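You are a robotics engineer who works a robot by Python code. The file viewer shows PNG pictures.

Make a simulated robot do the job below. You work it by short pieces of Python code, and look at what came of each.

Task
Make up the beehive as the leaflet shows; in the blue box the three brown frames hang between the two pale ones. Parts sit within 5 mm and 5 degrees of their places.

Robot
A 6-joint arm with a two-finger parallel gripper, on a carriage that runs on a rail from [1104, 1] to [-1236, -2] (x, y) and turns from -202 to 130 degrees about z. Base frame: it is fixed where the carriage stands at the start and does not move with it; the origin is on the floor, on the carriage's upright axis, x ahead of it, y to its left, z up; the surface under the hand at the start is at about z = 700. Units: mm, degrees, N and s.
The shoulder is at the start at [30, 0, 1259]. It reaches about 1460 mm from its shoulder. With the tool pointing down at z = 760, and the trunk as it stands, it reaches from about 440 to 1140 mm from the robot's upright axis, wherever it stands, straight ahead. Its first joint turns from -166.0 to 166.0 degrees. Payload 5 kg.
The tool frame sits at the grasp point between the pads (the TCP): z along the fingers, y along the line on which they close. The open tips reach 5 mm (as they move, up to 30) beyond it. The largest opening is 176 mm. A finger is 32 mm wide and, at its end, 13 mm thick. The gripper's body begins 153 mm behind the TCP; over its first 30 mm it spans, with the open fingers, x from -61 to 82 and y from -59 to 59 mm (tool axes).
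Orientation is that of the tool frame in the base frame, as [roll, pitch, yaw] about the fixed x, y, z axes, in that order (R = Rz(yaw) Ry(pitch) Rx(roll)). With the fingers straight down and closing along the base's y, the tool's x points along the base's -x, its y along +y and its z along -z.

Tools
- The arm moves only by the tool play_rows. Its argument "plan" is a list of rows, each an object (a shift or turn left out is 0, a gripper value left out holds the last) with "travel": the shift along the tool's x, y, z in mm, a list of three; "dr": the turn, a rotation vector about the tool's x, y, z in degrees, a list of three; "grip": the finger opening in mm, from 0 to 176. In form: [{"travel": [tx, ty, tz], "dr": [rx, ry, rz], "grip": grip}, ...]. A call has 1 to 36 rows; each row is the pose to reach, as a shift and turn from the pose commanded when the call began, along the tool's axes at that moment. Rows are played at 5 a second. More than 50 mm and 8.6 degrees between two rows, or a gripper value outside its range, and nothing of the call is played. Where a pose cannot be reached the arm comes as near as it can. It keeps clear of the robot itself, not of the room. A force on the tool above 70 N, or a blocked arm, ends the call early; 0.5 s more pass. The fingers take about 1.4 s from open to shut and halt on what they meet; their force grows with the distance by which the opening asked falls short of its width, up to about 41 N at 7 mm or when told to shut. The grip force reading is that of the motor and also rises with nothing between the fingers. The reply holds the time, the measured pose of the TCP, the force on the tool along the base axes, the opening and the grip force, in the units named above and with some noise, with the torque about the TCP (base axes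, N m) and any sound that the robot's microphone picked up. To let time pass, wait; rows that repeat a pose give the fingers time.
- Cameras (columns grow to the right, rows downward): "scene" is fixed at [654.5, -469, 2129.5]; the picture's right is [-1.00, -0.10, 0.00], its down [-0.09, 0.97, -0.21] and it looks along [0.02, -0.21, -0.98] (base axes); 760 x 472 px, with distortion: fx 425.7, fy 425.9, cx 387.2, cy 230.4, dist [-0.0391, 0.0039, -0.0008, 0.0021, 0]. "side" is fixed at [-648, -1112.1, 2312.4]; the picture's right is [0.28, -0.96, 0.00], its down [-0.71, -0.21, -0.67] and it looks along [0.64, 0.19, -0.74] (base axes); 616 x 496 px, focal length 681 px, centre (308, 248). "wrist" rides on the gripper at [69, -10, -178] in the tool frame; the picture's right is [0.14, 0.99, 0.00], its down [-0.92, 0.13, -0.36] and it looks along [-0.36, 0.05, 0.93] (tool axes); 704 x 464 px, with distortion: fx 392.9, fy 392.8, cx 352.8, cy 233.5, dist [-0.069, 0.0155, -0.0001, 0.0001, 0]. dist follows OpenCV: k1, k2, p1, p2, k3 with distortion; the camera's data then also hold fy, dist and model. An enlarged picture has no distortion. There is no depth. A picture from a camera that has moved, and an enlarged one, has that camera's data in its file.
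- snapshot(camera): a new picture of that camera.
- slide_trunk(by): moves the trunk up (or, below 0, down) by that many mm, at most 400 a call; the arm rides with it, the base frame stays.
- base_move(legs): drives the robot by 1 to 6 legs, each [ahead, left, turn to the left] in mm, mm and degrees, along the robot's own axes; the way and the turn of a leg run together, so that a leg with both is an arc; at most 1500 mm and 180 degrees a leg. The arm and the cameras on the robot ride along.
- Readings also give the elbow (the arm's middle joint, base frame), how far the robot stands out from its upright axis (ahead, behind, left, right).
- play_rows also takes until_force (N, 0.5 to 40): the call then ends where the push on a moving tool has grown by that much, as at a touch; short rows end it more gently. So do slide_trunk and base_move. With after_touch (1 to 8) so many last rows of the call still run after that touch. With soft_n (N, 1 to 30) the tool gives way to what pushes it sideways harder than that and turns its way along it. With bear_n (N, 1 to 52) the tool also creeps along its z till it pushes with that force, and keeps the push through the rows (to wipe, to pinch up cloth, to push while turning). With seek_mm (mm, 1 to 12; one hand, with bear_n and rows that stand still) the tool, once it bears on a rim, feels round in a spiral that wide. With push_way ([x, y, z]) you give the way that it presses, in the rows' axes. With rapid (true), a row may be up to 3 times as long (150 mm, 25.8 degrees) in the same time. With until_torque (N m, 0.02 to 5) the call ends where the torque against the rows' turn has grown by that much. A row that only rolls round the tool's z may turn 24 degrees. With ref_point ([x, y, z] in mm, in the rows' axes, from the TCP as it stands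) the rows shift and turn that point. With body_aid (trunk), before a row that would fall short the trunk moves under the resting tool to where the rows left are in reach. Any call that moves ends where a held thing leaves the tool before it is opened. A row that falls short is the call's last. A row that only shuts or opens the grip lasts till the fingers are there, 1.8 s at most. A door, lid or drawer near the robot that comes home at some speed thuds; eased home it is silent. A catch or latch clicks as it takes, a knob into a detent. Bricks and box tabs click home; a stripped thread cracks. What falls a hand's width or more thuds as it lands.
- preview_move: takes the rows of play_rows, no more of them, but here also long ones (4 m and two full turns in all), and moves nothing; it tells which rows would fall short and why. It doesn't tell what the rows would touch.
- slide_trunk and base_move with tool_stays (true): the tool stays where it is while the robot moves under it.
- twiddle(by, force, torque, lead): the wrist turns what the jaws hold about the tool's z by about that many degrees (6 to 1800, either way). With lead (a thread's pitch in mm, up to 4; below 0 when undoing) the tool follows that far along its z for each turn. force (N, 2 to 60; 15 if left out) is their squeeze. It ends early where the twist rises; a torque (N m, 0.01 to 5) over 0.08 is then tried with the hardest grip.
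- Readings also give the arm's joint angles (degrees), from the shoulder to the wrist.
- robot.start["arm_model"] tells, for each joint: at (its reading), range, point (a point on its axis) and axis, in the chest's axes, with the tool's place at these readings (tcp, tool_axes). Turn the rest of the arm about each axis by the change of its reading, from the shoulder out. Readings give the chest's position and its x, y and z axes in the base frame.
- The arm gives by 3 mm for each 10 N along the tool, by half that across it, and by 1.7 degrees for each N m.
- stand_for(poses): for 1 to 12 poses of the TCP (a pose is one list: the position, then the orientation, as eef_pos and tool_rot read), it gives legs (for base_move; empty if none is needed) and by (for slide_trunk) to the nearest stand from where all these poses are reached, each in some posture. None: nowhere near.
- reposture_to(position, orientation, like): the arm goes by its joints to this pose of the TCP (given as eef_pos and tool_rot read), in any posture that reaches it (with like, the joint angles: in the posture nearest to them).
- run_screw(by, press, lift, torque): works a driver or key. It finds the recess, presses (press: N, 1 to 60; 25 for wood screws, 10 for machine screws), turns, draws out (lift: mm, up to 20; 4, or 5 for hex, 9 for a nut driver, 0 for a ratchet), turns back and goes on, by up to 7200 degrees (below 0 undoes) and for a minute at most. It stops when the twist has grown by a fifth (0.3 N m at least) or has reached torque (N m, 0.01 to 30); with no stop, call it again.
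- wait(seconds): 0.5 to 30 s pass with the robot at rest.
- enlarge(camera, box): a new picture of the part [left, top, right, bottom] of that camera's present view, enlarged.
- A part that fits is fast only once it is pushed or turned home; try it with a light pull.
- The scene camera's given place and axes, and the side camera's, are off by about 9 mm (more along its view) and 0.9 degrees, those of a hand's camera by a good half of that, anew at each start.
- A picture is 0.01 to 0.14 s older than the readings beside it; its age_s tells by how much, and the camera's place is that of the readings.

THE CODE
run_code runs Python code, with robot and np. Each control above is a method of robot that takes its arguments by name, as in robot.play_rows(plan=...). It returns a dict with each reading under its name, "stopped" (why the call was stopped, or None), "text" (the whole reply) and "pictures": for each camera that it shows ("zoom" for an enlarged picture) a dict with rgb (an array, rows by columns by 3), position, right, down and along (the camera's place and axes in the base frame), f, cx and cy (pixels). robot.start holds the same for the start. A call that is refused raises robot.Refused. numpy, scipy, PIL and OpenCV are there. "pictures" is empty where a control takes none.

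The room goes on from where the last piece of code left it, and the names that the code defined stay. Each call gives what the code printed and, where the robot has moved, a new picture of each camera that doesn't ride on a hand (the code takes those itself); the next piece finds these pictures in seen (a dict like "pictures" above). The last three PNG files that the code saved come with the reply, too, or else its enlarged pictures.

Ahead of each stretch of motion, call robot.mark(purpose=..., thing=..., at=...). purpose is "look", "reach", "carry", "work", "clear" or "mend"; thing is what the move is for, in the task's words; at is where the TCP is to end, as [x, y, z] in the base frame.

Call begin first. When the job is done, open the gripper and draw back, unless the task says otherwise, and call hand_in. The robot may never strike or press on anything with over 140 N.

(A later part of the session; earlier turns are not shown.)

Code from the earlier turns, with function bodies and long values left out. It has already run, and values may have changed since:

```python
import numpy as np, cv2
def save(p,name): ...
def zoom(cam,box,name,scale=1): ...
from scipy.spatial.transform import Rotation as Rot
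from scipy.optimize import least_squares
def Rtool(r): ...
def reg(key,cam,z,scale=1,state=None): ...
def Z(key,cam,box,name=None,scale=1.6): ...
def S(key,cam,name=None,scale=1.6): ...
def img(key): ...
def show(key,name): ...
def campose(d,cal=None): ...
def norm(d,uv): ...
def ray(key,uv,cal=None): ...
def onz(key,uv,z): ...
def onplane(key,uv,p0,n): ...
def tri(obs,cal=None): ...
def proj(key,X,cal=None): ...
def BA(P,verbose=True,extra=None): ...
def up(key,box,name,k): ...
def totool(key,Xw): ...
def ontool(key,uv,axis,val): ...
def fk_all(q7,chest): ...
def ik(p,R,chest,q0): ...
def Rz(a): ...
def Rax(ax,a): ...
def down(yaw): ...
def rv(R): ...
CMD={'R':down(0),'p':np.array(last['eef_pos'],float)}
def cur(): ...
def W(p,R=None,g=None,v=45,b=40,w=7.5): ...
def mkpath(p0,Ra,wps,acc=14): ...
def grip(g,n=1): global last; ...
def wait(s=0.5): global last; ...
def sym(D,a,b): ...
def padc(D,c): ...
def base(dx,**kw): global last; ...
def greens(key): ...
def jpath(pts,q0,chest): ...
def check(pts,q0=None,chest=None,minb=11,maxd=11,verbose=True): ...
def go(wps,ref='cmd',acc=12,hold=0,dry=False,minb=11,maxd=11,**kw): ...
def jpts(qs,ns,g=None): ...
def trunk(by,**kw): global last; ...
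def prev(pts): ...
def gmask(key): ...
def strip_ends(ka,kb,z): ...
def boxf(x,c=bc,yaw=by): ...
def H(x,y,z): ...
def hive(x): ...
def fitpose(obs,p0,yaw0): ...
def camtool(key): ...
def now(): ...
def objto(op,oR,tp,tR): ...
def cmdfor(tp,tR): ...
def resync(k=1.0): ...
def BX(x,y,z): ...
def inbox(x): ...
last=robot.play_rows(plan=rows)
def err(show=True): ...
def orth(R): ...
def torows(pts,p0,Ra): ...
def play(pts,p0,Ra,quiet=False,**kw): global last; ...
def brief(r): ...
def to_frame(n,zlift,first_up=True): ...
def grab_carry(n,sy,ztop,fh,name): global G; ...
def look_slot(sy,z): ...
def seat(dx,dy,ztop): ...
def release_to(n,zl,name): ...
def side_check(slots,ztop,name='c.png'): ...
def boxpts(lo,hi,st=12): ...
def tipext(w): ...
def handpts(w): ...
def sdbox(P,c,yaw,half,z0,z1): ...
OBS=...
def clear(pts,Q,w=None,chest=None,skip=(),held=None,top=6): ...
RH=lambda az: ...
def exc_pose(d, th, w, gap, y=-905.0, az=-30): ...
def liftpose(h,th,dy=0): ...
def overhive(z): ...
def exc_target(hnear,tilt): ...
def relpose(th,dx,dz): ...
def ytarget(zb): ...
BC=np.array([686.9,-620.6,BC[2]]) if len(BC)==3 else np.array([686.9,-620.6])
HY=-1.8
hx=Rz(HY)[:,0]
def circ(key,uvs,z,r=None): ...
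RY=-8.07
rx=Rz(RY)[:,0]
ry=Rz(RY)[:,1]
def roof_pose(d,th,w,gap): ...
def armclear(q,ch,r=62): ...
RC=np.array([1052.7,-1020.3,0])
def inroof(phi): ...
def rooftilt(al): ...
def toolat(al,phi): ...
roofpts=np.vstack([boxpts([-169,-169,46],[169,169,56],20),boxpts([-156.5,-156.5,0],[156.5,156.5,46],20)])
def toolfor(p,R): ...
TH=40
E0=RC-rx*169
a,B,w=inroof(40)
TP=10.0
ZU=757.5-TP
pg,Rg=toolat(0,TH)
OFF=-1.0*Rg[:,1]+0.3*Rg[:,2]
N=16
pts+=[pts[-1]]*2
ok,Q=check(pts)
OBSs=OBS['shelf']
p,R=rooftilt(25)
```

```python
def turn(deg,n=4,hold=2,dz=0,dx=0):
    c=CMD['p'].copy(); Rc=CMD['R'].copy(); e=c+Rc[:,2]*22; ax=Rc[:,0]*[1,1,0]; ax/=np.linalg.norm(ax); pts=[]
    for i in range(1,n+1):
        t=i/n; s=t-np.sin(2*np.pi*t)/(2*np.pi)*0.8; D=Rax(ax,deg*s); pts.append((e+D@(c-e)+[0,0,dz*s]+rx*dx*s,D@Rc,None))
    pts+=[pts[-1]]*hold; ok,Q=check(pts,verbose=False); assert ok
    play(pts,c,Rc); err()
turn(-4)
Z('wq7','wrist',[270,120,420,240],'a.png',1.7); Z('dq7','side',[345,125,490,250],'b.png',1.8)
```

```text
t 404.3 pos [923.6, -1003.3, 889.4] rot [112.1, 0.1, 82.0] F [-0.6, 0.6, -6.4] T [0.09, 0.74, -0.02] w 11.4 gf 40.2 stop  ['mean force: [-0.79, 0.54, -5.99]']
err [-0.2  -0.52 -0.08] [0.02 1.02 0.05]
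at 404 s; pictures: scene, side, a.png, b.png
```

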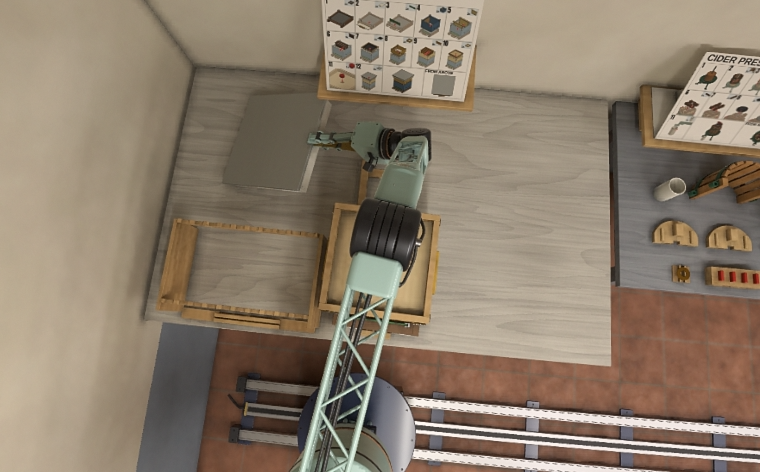

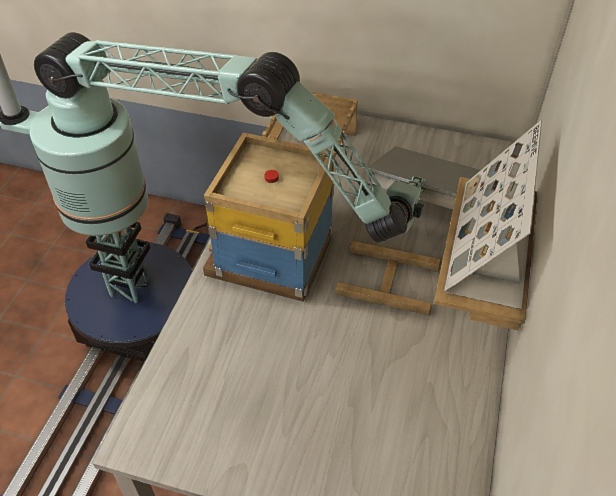

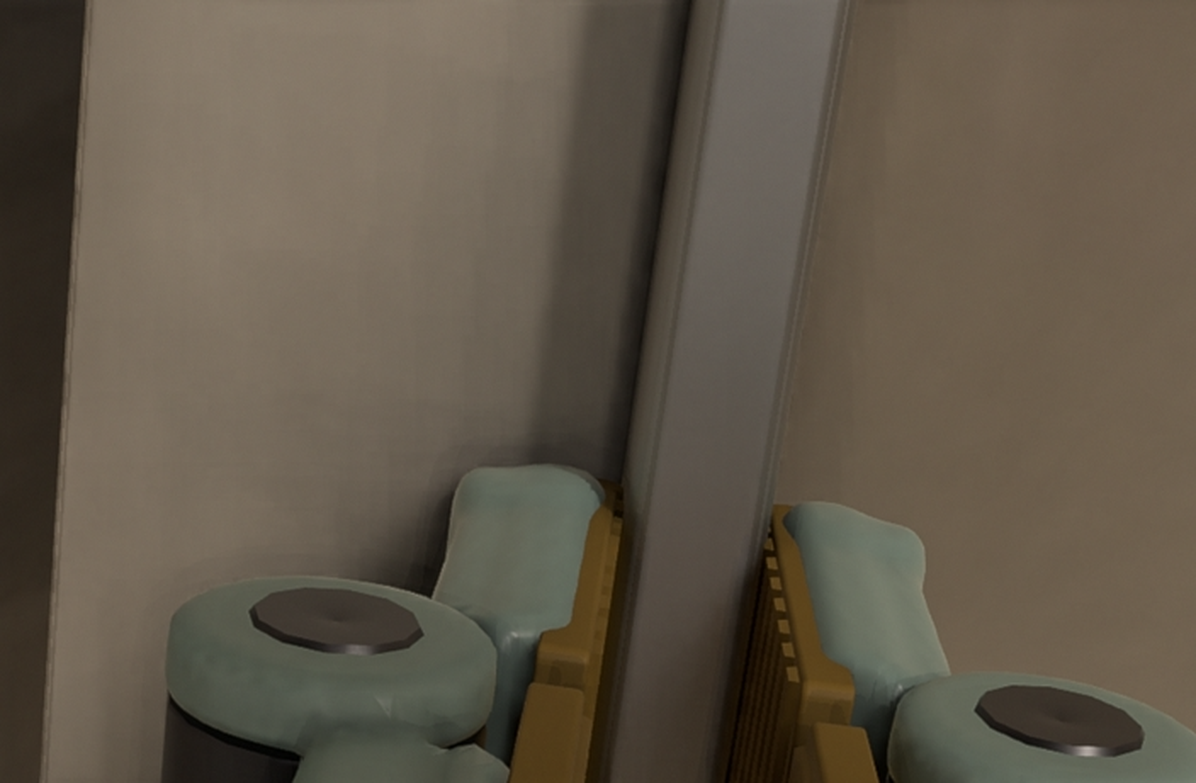

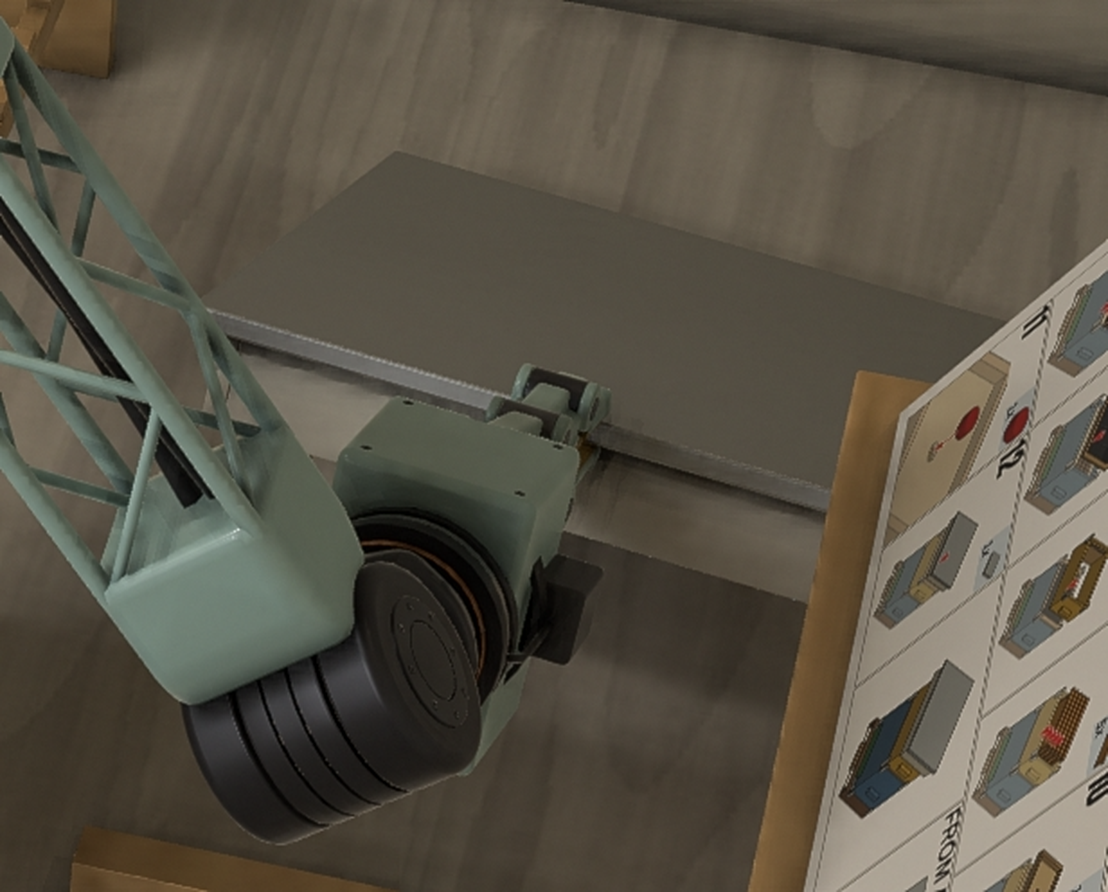

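```python
Z('sq3','scene',[295,120,345,155],'a.png',1.6); S('wq8','wrist','b.png',1.7); Z('wq9','wrist',[255,370,375,464],'c.png',1.7)
print(cur(),last['grip_width'])
```

```text
(array([  923.6, -1003.3,   889.4]), array([[ 0.14,  0.37,  0.92],
       [ 0.99, -0.05, -0.13],
       [-0.  ,  0.93, -0.38]])) 11.4
at 404 s; pictures: a.png, b.png, c.png
```

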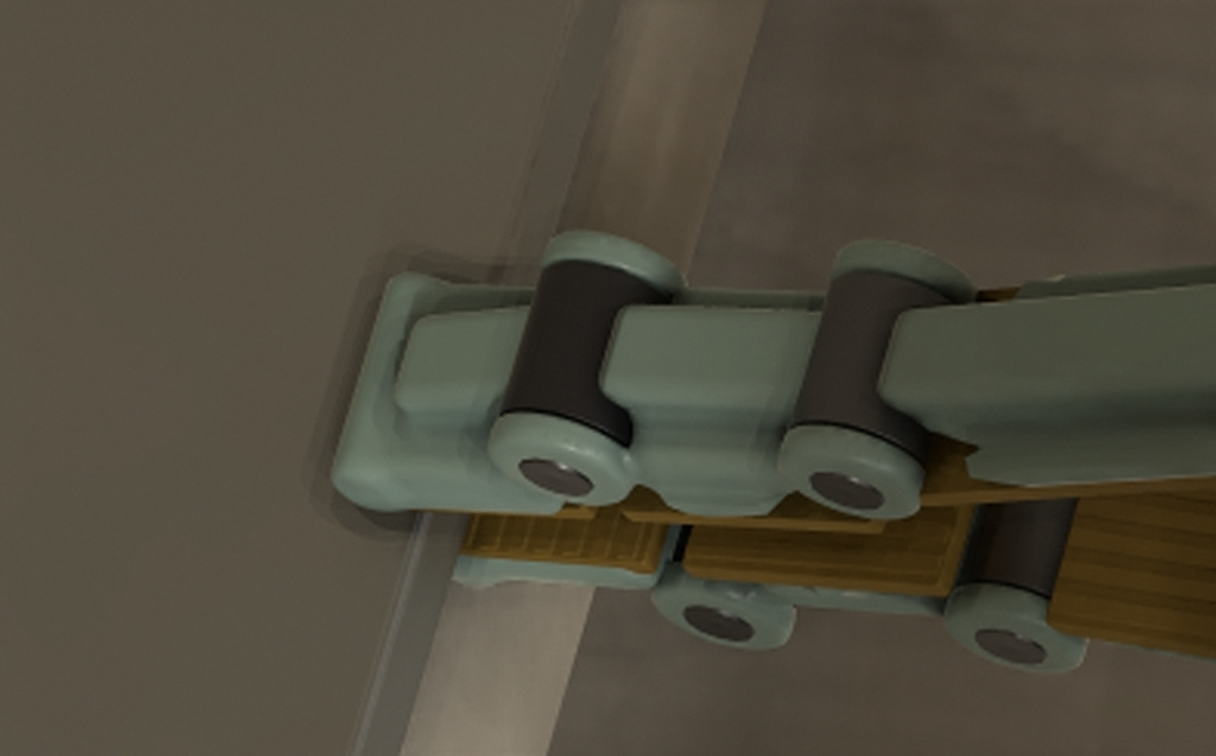

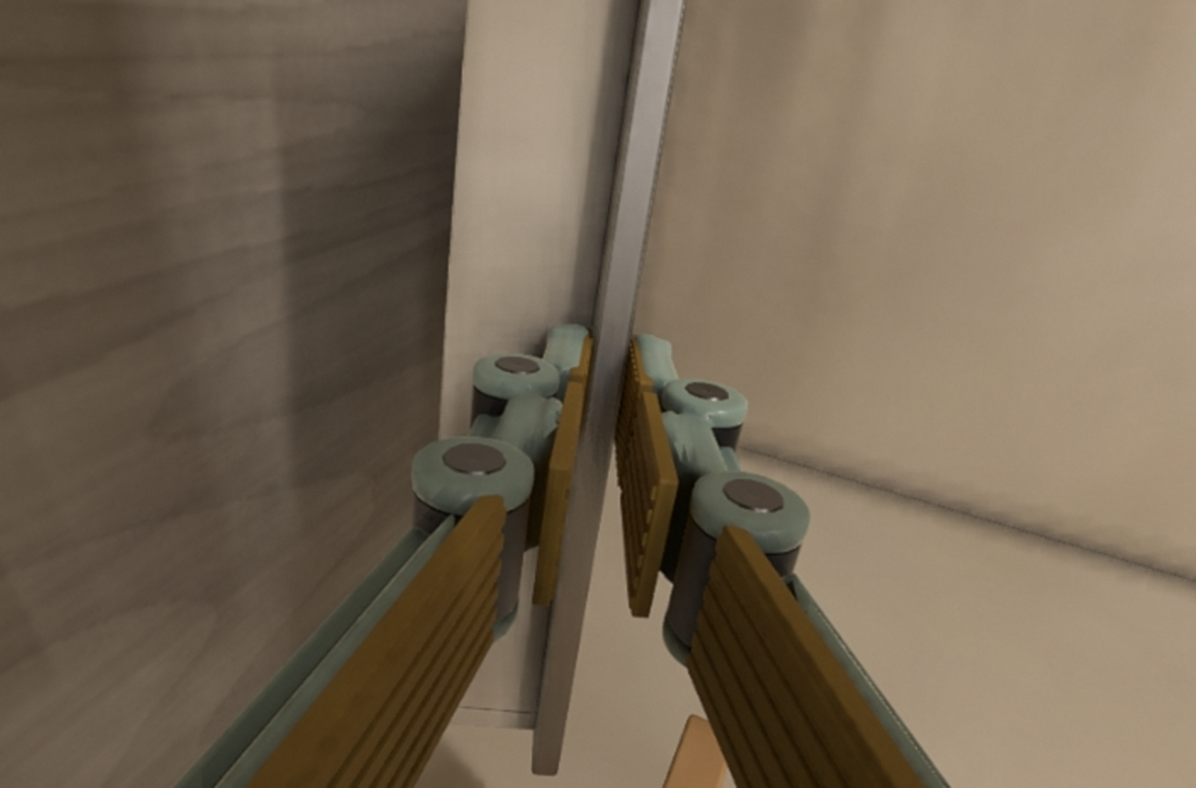

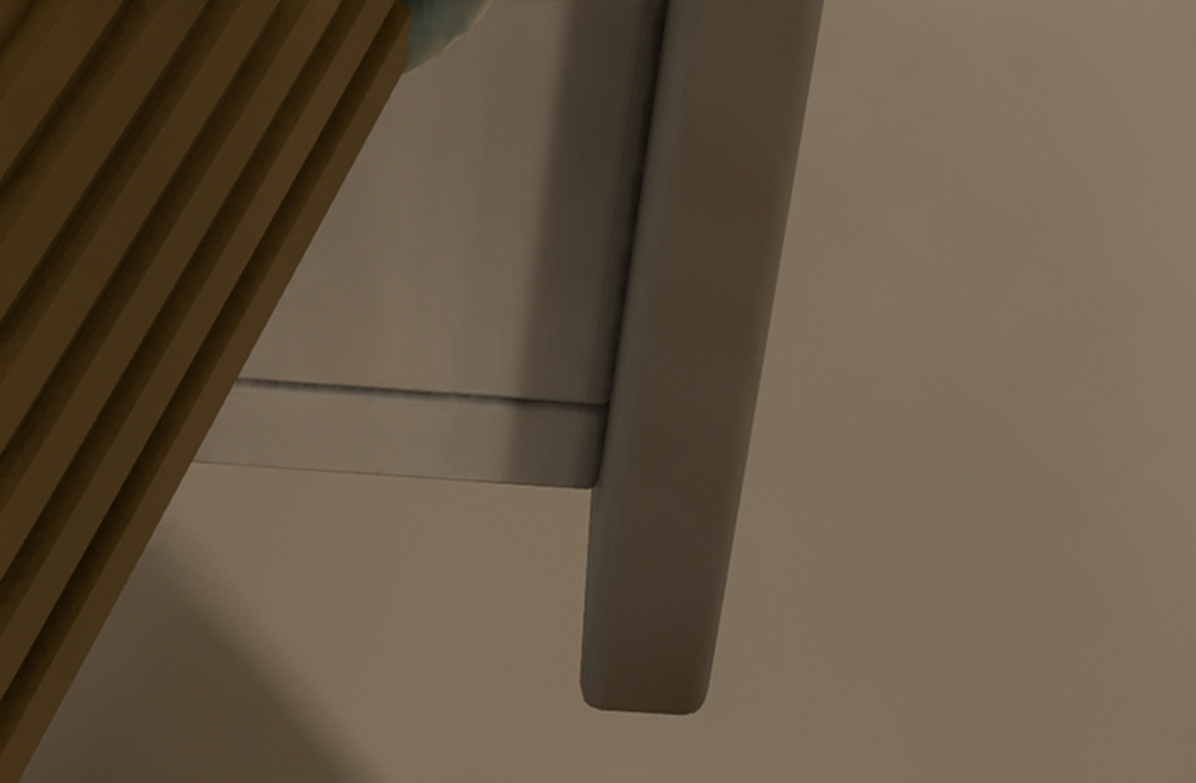

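```python
N=20; pts=[]; AL=69.; DX=14.; dmin=[]
for i in range(1,N+1):
    t=i/N; s=t-np.sin(2*np.pi*t)/(2*np.pi)*0.8; al=25+(AL-25)*s
    k=min(1,i/6); k=k*k*(3-2*k); dx=2+(DX-2)*k
    p,R=toolat(al,0); e=p+R[:,2]*22; D=Rax(ry,-4*(1-k))
    pts.append((e+D@(p-e)+rx*dx,D@R,None))
    rp,rR=rooftilt(al); dmin.append(min(sdbox(rp+rx*dx+roofpts@rR.T,np.array(OBS[o][0]),*OBS[o][1:]).min() for o in ('shelf','leaflet','bracket')))
pts+=[pts[-1]]*2
print(np.round(dmin)); ok,Q=check(pts); clear(pts,Q,11,skip=('roof',)); assert ok and prev(pts) and min(dmin)>15
play(pts,CMD['p'].copy(),CMD['R'].copy()); err()
Z('wq10','wrist',[270,120,420,240],'a.png',1.7); S('wq11','wrist','b.png',1.7); Z('dq10','side',[345,85,510,240],'c.png',1.8)
```

```text
[ 36.  33.  28.  22.  17.  19.  27.  37.  39.  52.  68.  85. 102. 117. 130. 141. 148. 153. 157. 159.]
check True 22 rows; min bend 54.8 max step [2.1 1.8 0.  2.6 5.4 2.3 6.3] err 0.0 end [76. 62.  0. 50. 22. 61. 13.] elbow range 50.0 69.0
[((50.3, 0), ('fore', 'hive')), ((78.3, 4), ('body', 'shelf')), ((88.9, 10), ('wrist', 'leaflet')), ((89.6, 0), ('wrist', 'shelf')), ((99.1, 7), ('knuckles', 'shelf')), ((102.2, 3), ('tips', 'shelf'))]
every row is in reach
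t 408.8 pos [1148.0, -1035.9, 1039.2] rot [158.7, 0.1, 81.7] F [-1.5, 1.0, 1.0] T [0.16, 0.16, -0.1] w 10.5 gf 40.9 stop  ['mean force: [-0.7, 0.16, -0.53]']
err [ 0.37 -1.64  1.53] [-0.08 -0.27 -0.18]
at 409 s; pictures: scene, side, a.png, b.png, c.png
```

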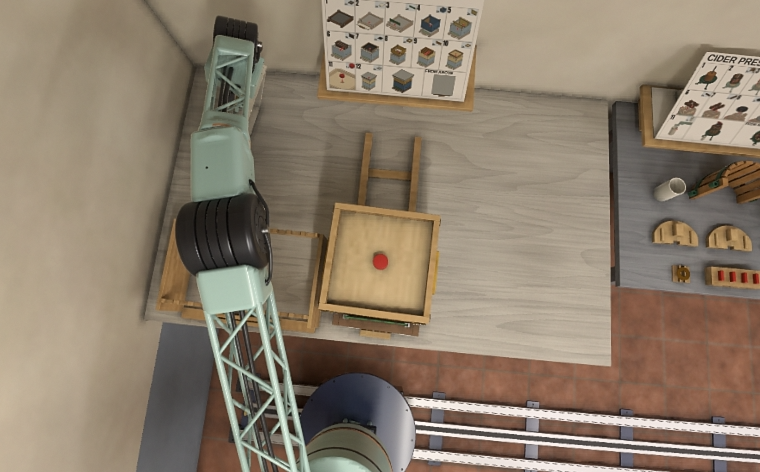

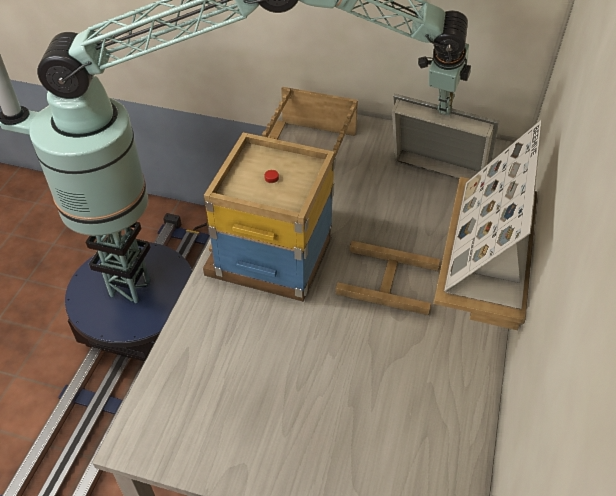

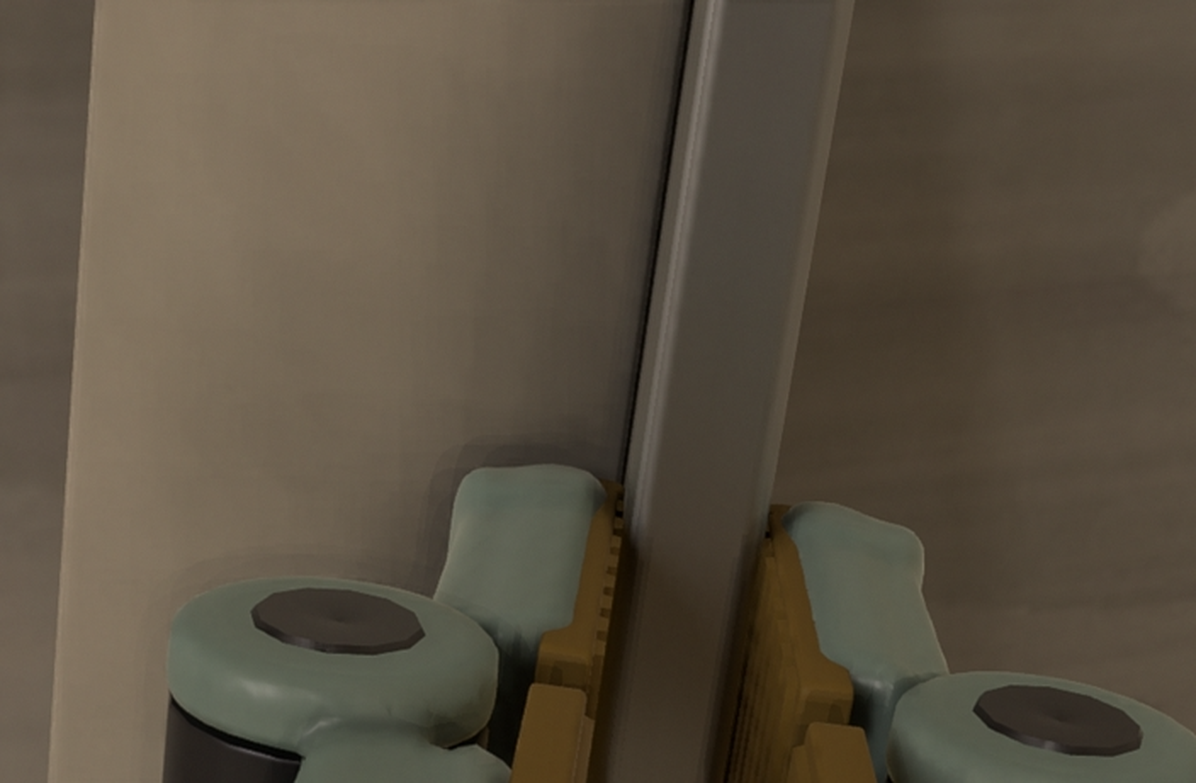

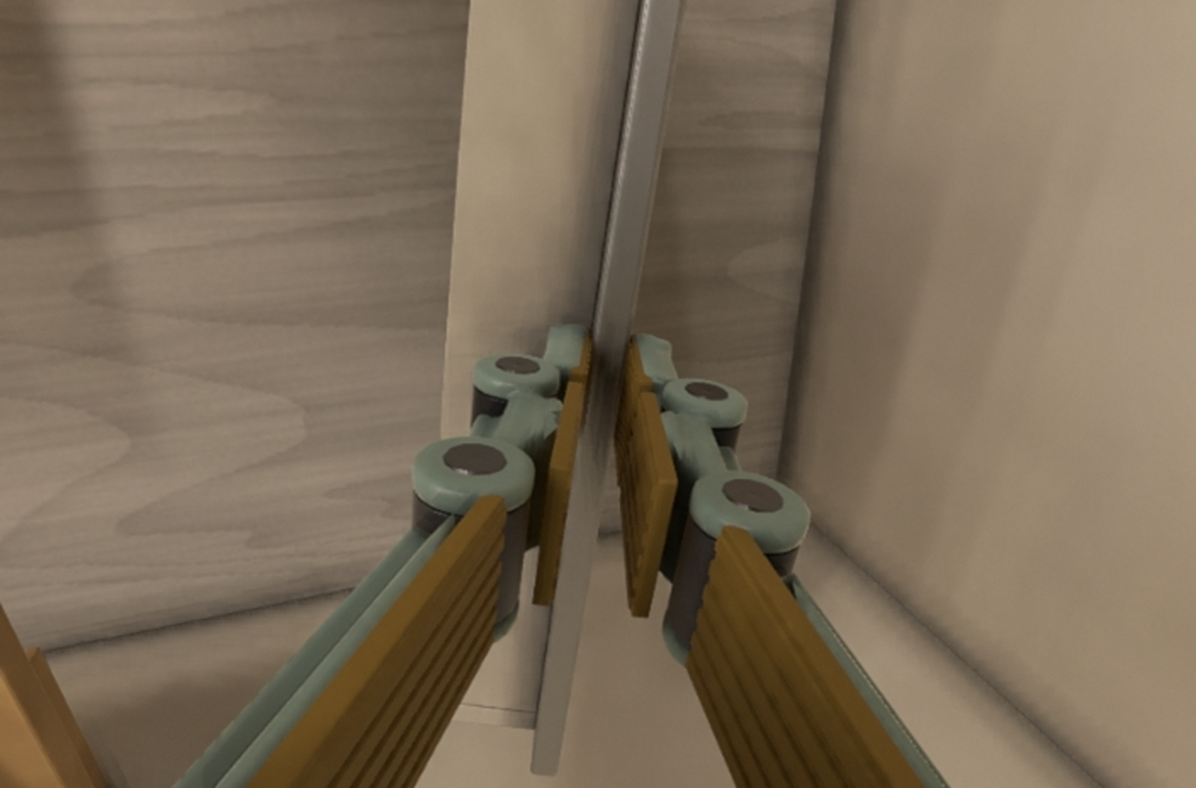

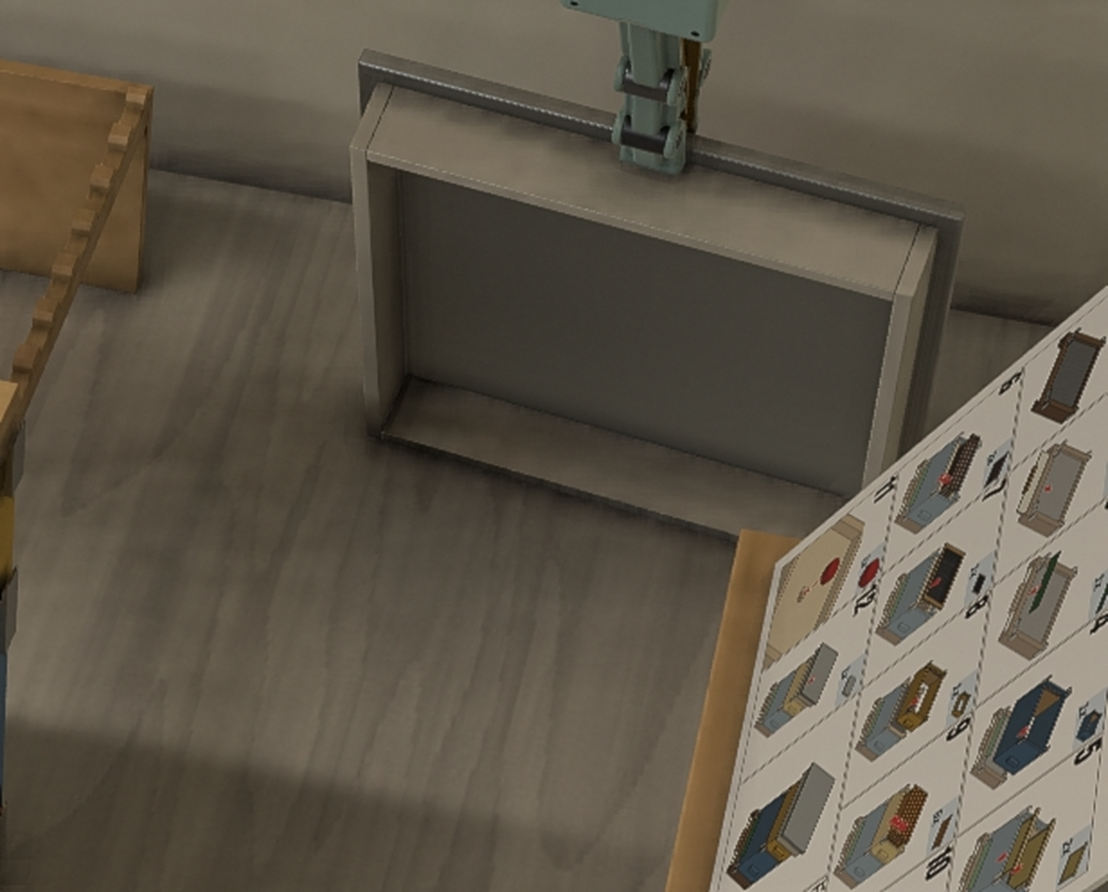

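```python
c=CMD['p'].copy()
go([W(c+[0,0,22],CMD['R'],v=5)],acc=2.5,hold=3); err()
Z('wq12','wrist',[255,370,375,464],'a.png',1.7); Z('wq13','wrist',[270,120,420,240],'b.png',1.7); Z('dq12','side',[345,85,510,240],'c.png',1.8)
```

```text
t 411.1 pos [1148.9, -1034.5, 1058.9] rot [159.1, 0.6, 81.9] F [-1.2, 2.7, -7.5] T [0.23, 0.49, 0.02] w 11.1 gf 40.2 stop  ['mean force: [0.02, 0.38, -9.57]']
err [ 1.13 -0.   -0.72] [-0.58  0.27 -0.02]
at 411 s; pictures: scene, side, a.png, b.png, c.png
```

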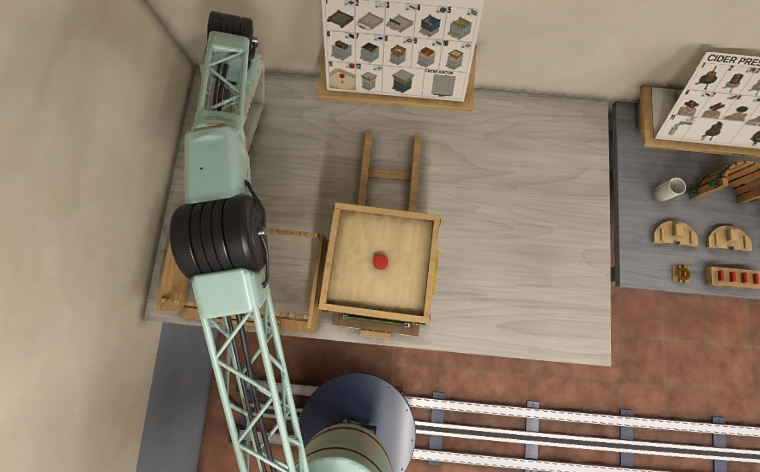

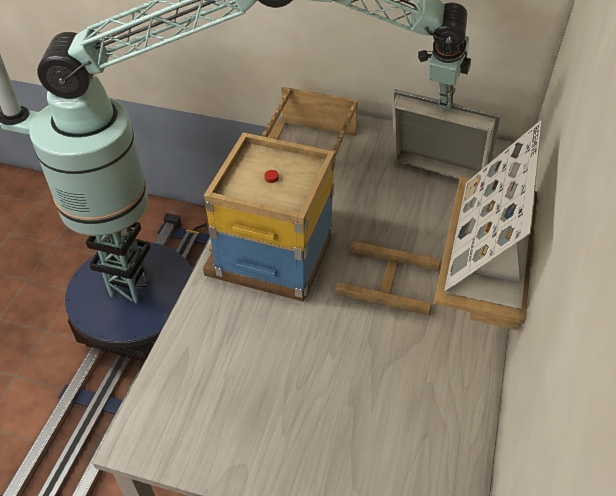

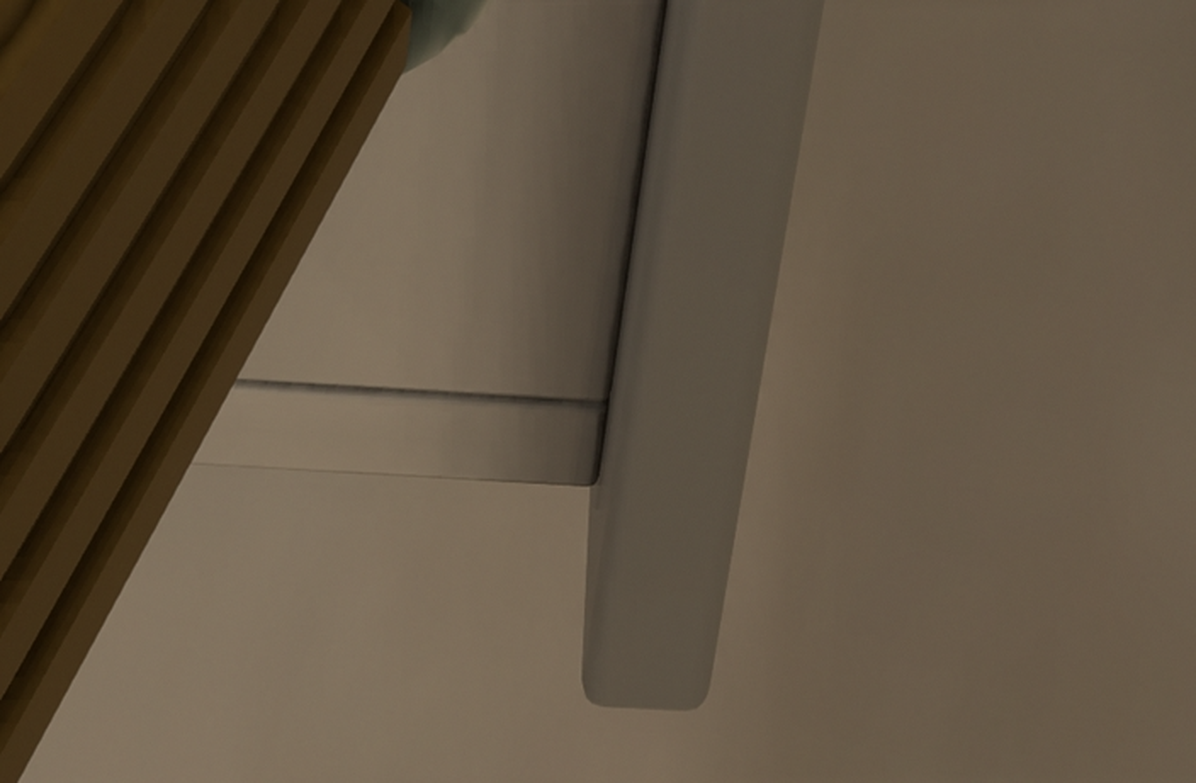

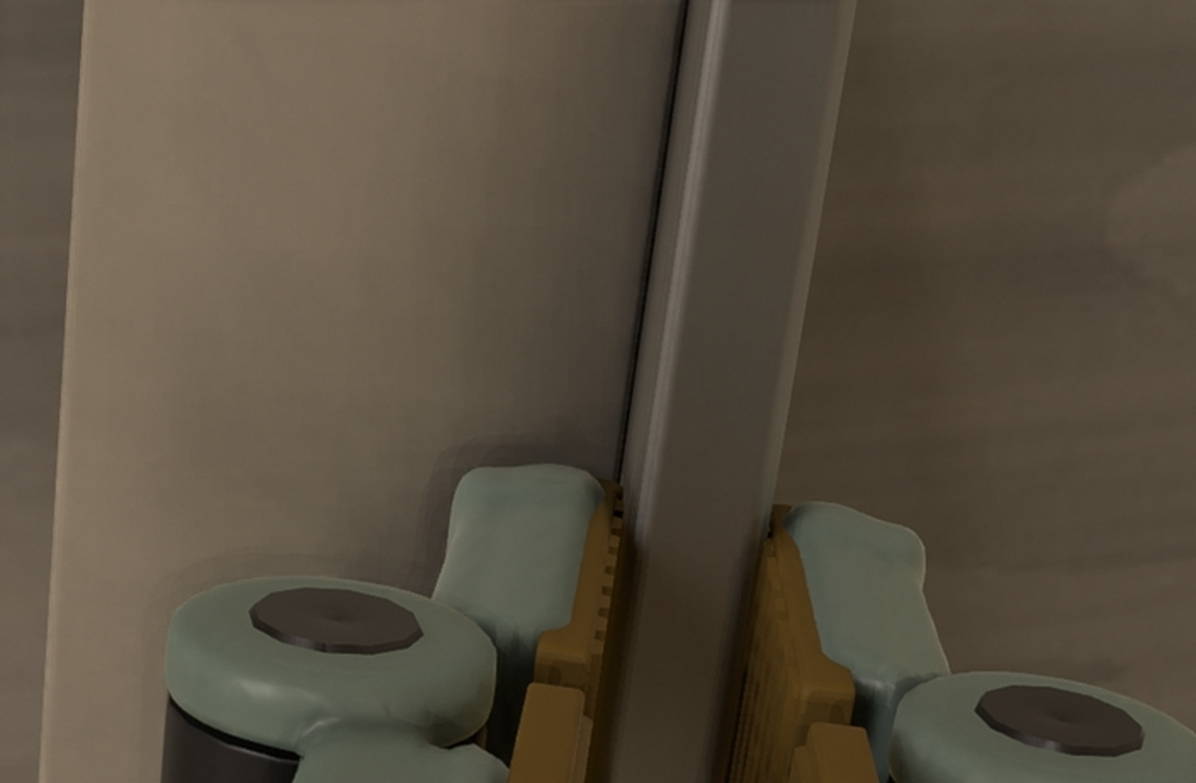

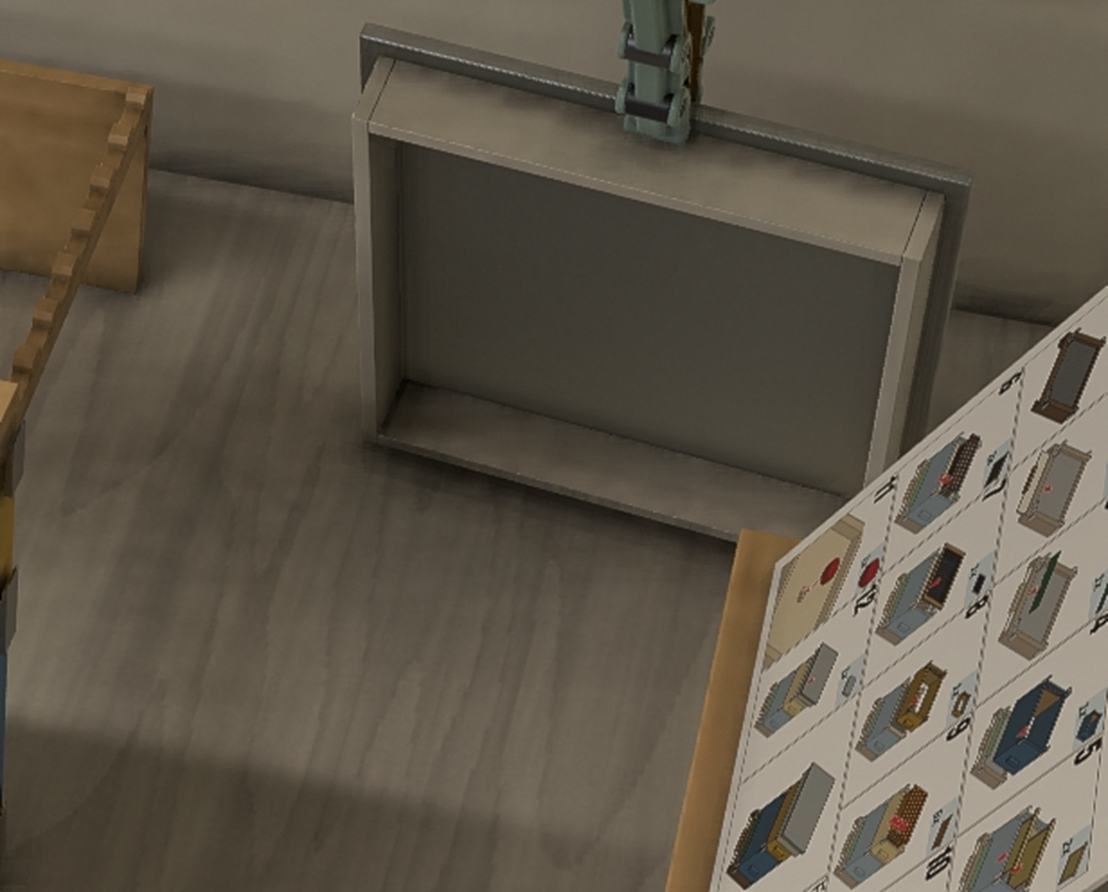

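```python
Z('dh1','side',[200,195,320,270],'a.png',1.8); Z('dq13','side',[380,75,510,200],'b.png',1.8); Z('wq14','wrist',[255,370,375,464],'c.png',1.7)
print(now())
```

```text
(array([ 1148.46, -1033.  ,  1059.81]), array([[ 0.14,  0.93,  0.35],
       [ 0.99, -0.13, -0.06],
       [-0.01,  0.35, -0.94]]))
at 411 s; pictures: a.png, b.png, c.png
```

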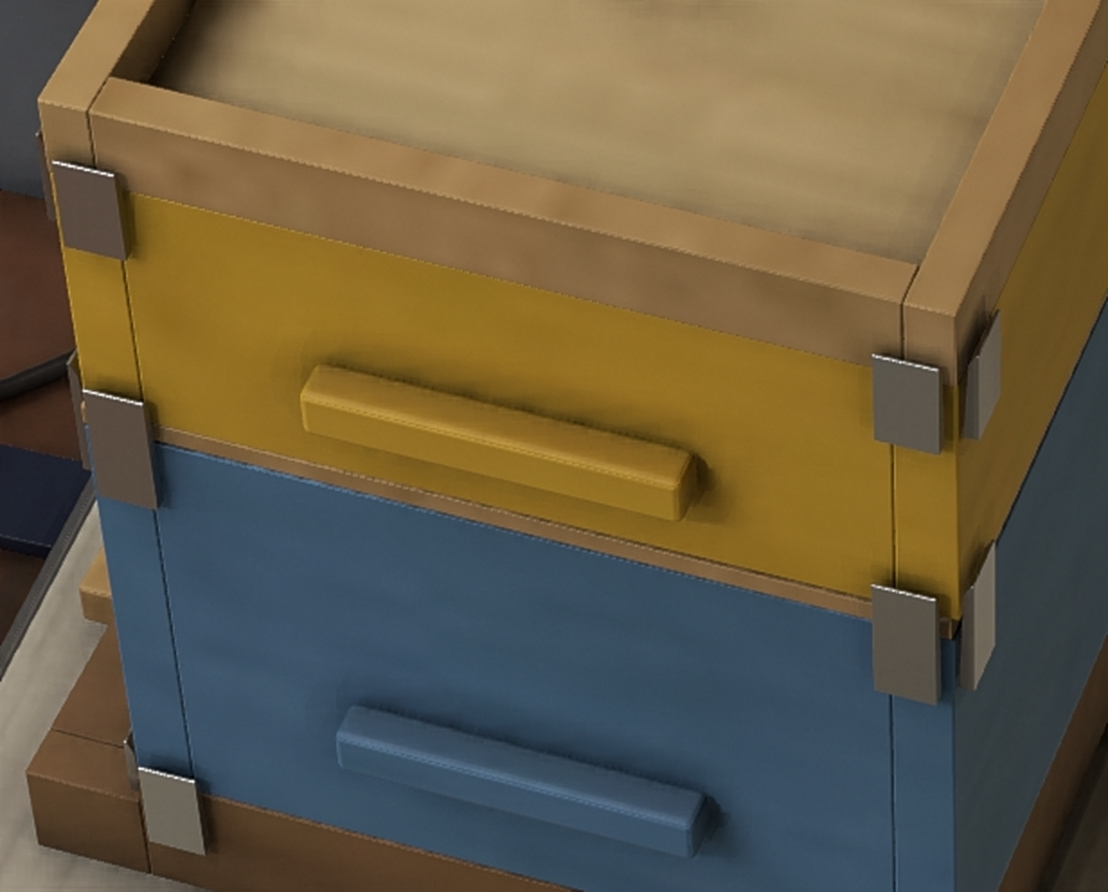

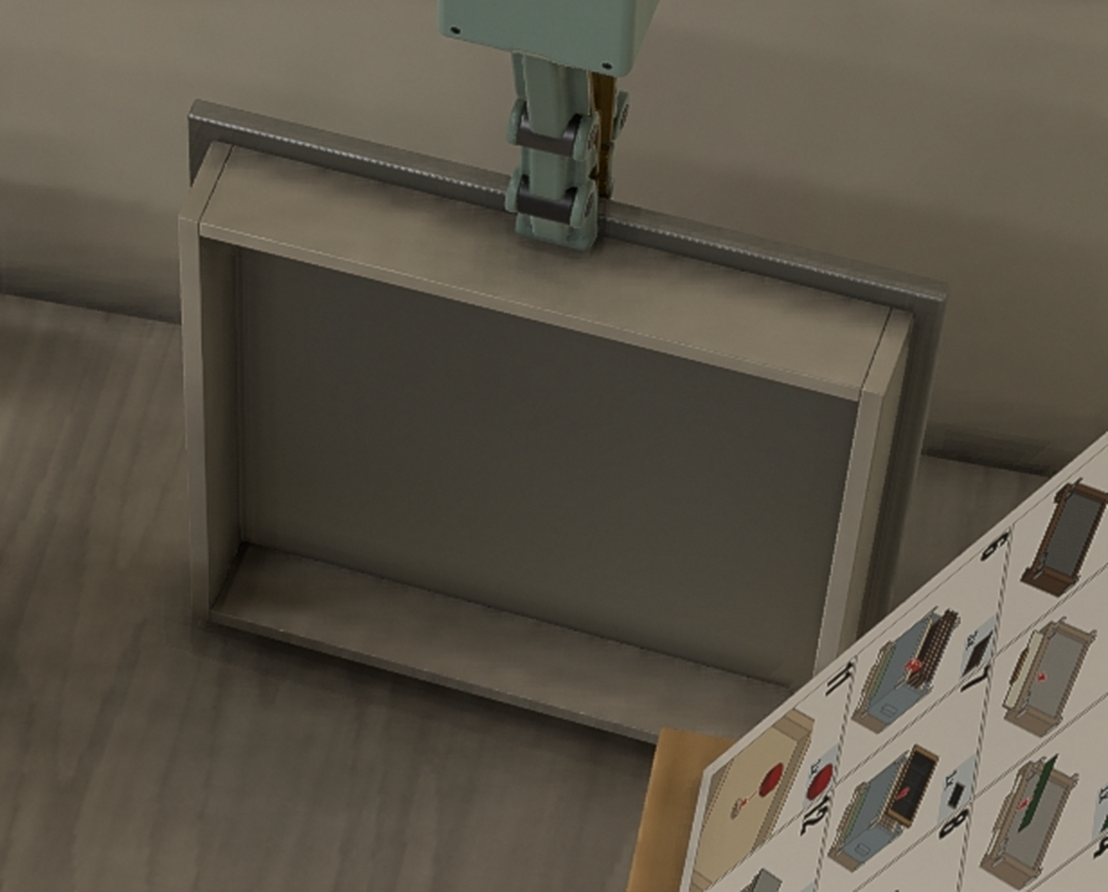

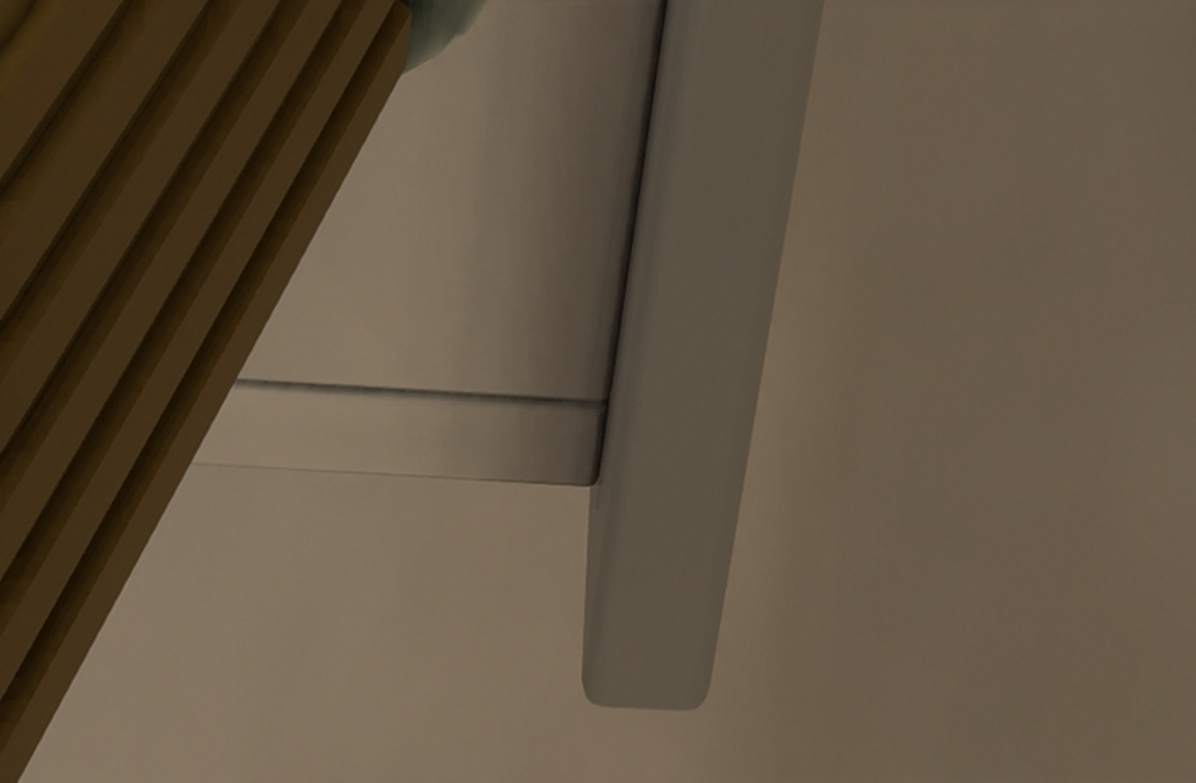

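```python
def onx(k,uv,x): return inbox(onplane(k,uv,BX(x,0,0),hx)).round(1)
print('crown top corners',onx('dh1',(38,99),-140),onx('dh1',(955,317),-140),'yellow top',onx('dh1',(135,195),-140),onx('dh1',(870,366),-140))
print('handle root',onx('dh1',(319,365),-140),onx('dh1',(693,452),-140))
for xx in (-152,-155,-158): print(xx,'handle outer top',onx('dh1',(301,396),xx),onx('dh1',(677,483),xx),'bottom',onx('dh1',(304,431),xx))
print('handle outer by scene',inbox(onz('sy4',(881,308),978)),inbox(onz('sy4',(858,523),978)),inbox(onz('sy4',(317,240),978)),inbox(onz('sy4',(291,448),978)))
print('tab',onx('dh1',(53,162),-145),onx('dh1',(115,175),-145),onx('dh1',(64,247),-143),onx('dh1',(124,261),-143),onx('dh1',(940,369),-145),onx('dh1',(939,454),-143))
print('tabs from above',[inbox(onz('sy4',uv,1035)).round(1) for uv in [(370,64),(406,68),(350,78),(345,114),(838,121),(873,126),(889,147),(885,183),(837,626),(833,663),(814,679),(778,675),(287,611),(322,615),(275,551),(270,589)]])
for OUT,INN in ((156.5,147.5),(157,147),(156,147)):
    obs=[('dq13',(179,217),(-OUT,OUT,0)),('dq13',(881,393),(-OUT,-OUT,0)),('dq13',(200,235),(-INN,INN,0)),('dq13',(859,400),(-INN,-INN,0)),('dq13',(211,611),(INN,INN,0)),('dq13',(246,543),(INN,INN,46)),('dq13',(196,99),(-169,169,56)),('dq13',(947,283),(-169,-169,56)),('dq13',(189,117),(-169,169,46)),('dq13',(213,141),(-OUT,OUT,46)),('dq13',(912,313),(-OUT,-OUT,46))]
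    pm,Rm=now(); a,B,w=inroof(0); Rn=Rm@B.T; pn=pm-Rn@a
    def f(x):
        R=Rn@Rot.from_rotvec(np.radians(x[3:6])).as_matrix(); p=pm-R@(a+x[:3])
        return np.r_[np.concatenate([proj(k,p+R@np.array(m,float))[0]-uv for k,uv,m in obs]),x[0]*2,x[2]*2]
    s=least_squares(f,np.zeros(6)); print(OUT,INN,s.x.round(2),np.linalg.norm(s.fun[:-2].reshape(-1,2),axis=1).round(1))
```

```text
crown top corners [-140.   140.6 1051.9] [-140.  -138.7 1050. ] yellow top [-140.   113.5 1021.4] [-140.  -113.2 1022.2]
handle root [-140.    60.2  967.4] [-140.   -57.7  968.6]
-152 handle outer top [-152.    61.2  965.7] [-152.   -57.1  967.3] bottom [-152.    61.5  950.6]
-155 handle outer top [-155.    59.6  969.1] [-155.   -58.3  970.7] bottom [-155.    60.   954.1]
-158 handle outer top [-158.    58.1  972.6] [-158.   -59.5  974.1] bottom [-158.    58.5  957.6]
handle outer by scene [-154.57  -57.82  978.  ] [-154.24   59.89  978.  ] [158.02 -56.19 978.  ] [154.08  58.82 978.  ]
tab [-145.   136.  1032.6] [-145.   116.3 1033.3] [-143.   137.7  995.5] [-143.   118.5  995.6] [-145.  -135.9 1033.1] [-143.  -134.7  996. ]
tabs from above [array([ 135.2, -144.5, 1035. ]), array([ 115.8, -144.7, 1035. ]), array([ 144.6, -135.5, 1035. ]), array([ 144.2, -115.6, 1035. ]), array([-116. , -144.9, 1035. ]), array([-134.7, -144.5, 1035. ]), array([-144.3, -134.2, 1035. ]), array([-144.2, -114.5, 1035. ]), array([-143.4,  116.7, 1035. ]), array([-143.4,  135.1, 1035. ]), array([-134.8,  144.2, 1035. ]), array([-116.6,  144.5, 1035. ]), array([ 133.5,  144.7, 1035. ]), array([ 115.6,  144.4, 1035. ]), array([ 144.3,  115.8, 1035. ]), array([ 143.8,  134.9, 1035. ])]
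156.5 147.5 [ 1.03 -0.09 -1.49  0.2   3.8  -0.45] [2.3 2.4 2.2 3.6 3.2 2.8 0.6 3.8 1.8 2.5 2.2]
157 147 [ 0.89 -0.09 -1.51  0.18  3.85 -0.4 ] [1.5 1.6 3.1 5.  3.3 2.7 0.5 3.7 1.7 2.  2.3]
156 147 [ 1.31 -0.01 -1.53  0.11  3.88 -0.36] [3.2 2.9 2.7 4.2 3.  3.1 0.9 4.3 2.1 3.4 2.7]
at 411 s; pictures: none, as the robot has not moved
```

```python
INN=147.5; TOP=1050.5
def roof_edge(al,x,z,y=0.,yaw=0.):
    # roof pose with the inner foot of its far skirt at hive (x,y,z), tipped by al
    R=Rz(HY+yaw)@Rax([0,1,0],al); return BX(x,y,z)-R@[INN,0,0],R
AC=77.
pt,Rt=toolfor(*roof_edge(AC,140+26,988)); c=CMD['p'].copy(); print(pt)
R1=Rz(RY+1.5)@Rax([0,1,0],AC)@RH(0)
wp=[W([1120,-985,1235],R1,v=26,w=1.6,b=70),W([935,-650,1335],Rt,v=28,w=1.6,b=50),W(pt+hx*28,Rt,v=18,b=10),W(pt,Rt,v=9)]
pts,Q=go(wp,dry=True,acc=3.2); a,B,w=inroof(0); held=(roofpts-a)@B
OBS['hive']=(BC[:2],HY,[146,146],700,1051)
clear(pts,Q,11,held=held,skip=('roof',)); print(len(pts), max(fk_all(q,np.array(last['chest position']))[2][3][2] for q in Q)); ok=prev(pts)
if ok and len(pts)<=36:
    go(wp,acc=3.2,hold=min(3,36-len(pts))); err()
    Z('dr2','side',[200,35,380,230],'a.png',1.8); Z('sr2','scene',[270,160,460,350],'b.png',1.6); S('wr3','wrist','c.png',1.7)
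```

```text
[ 827.69 -625.02 1322.72]
check True 35 rows; min bend 59.8 max step [1.4 3.  0.  4.9 1.2 1.9 1.6] err 0.0 end [ 92.  13.   0. 107.  15.  60.  -7.] elbow range 48.0 107.0
[((7.9, 34), ('held', 'hive')), ((24.3, 0), ('held', 'table')), ((52.4, 14), ('held', 'rack')), ((132.5, 0), ('body', 'leaflet')), ((146.0, 11), ('held', 'leaflet')), ((150.7, 0), ('wrist', 'leaflet'))]
35 1847.5642763690653
every row is in reach
t 418.7 pos [827.4, -627.5, 1321.9] rot [167.2, -0.2, 88.2] F [0.0, -1.9, -12.0] T [-0.2, 0.2, 0.0] w 11.1 gf 40.7 stop  
err [ 0.11 -1.77  0.19] [0.08 0.28 0.05]
at 419 s; pictures: scene, side, a.png, b.png, c.png
```

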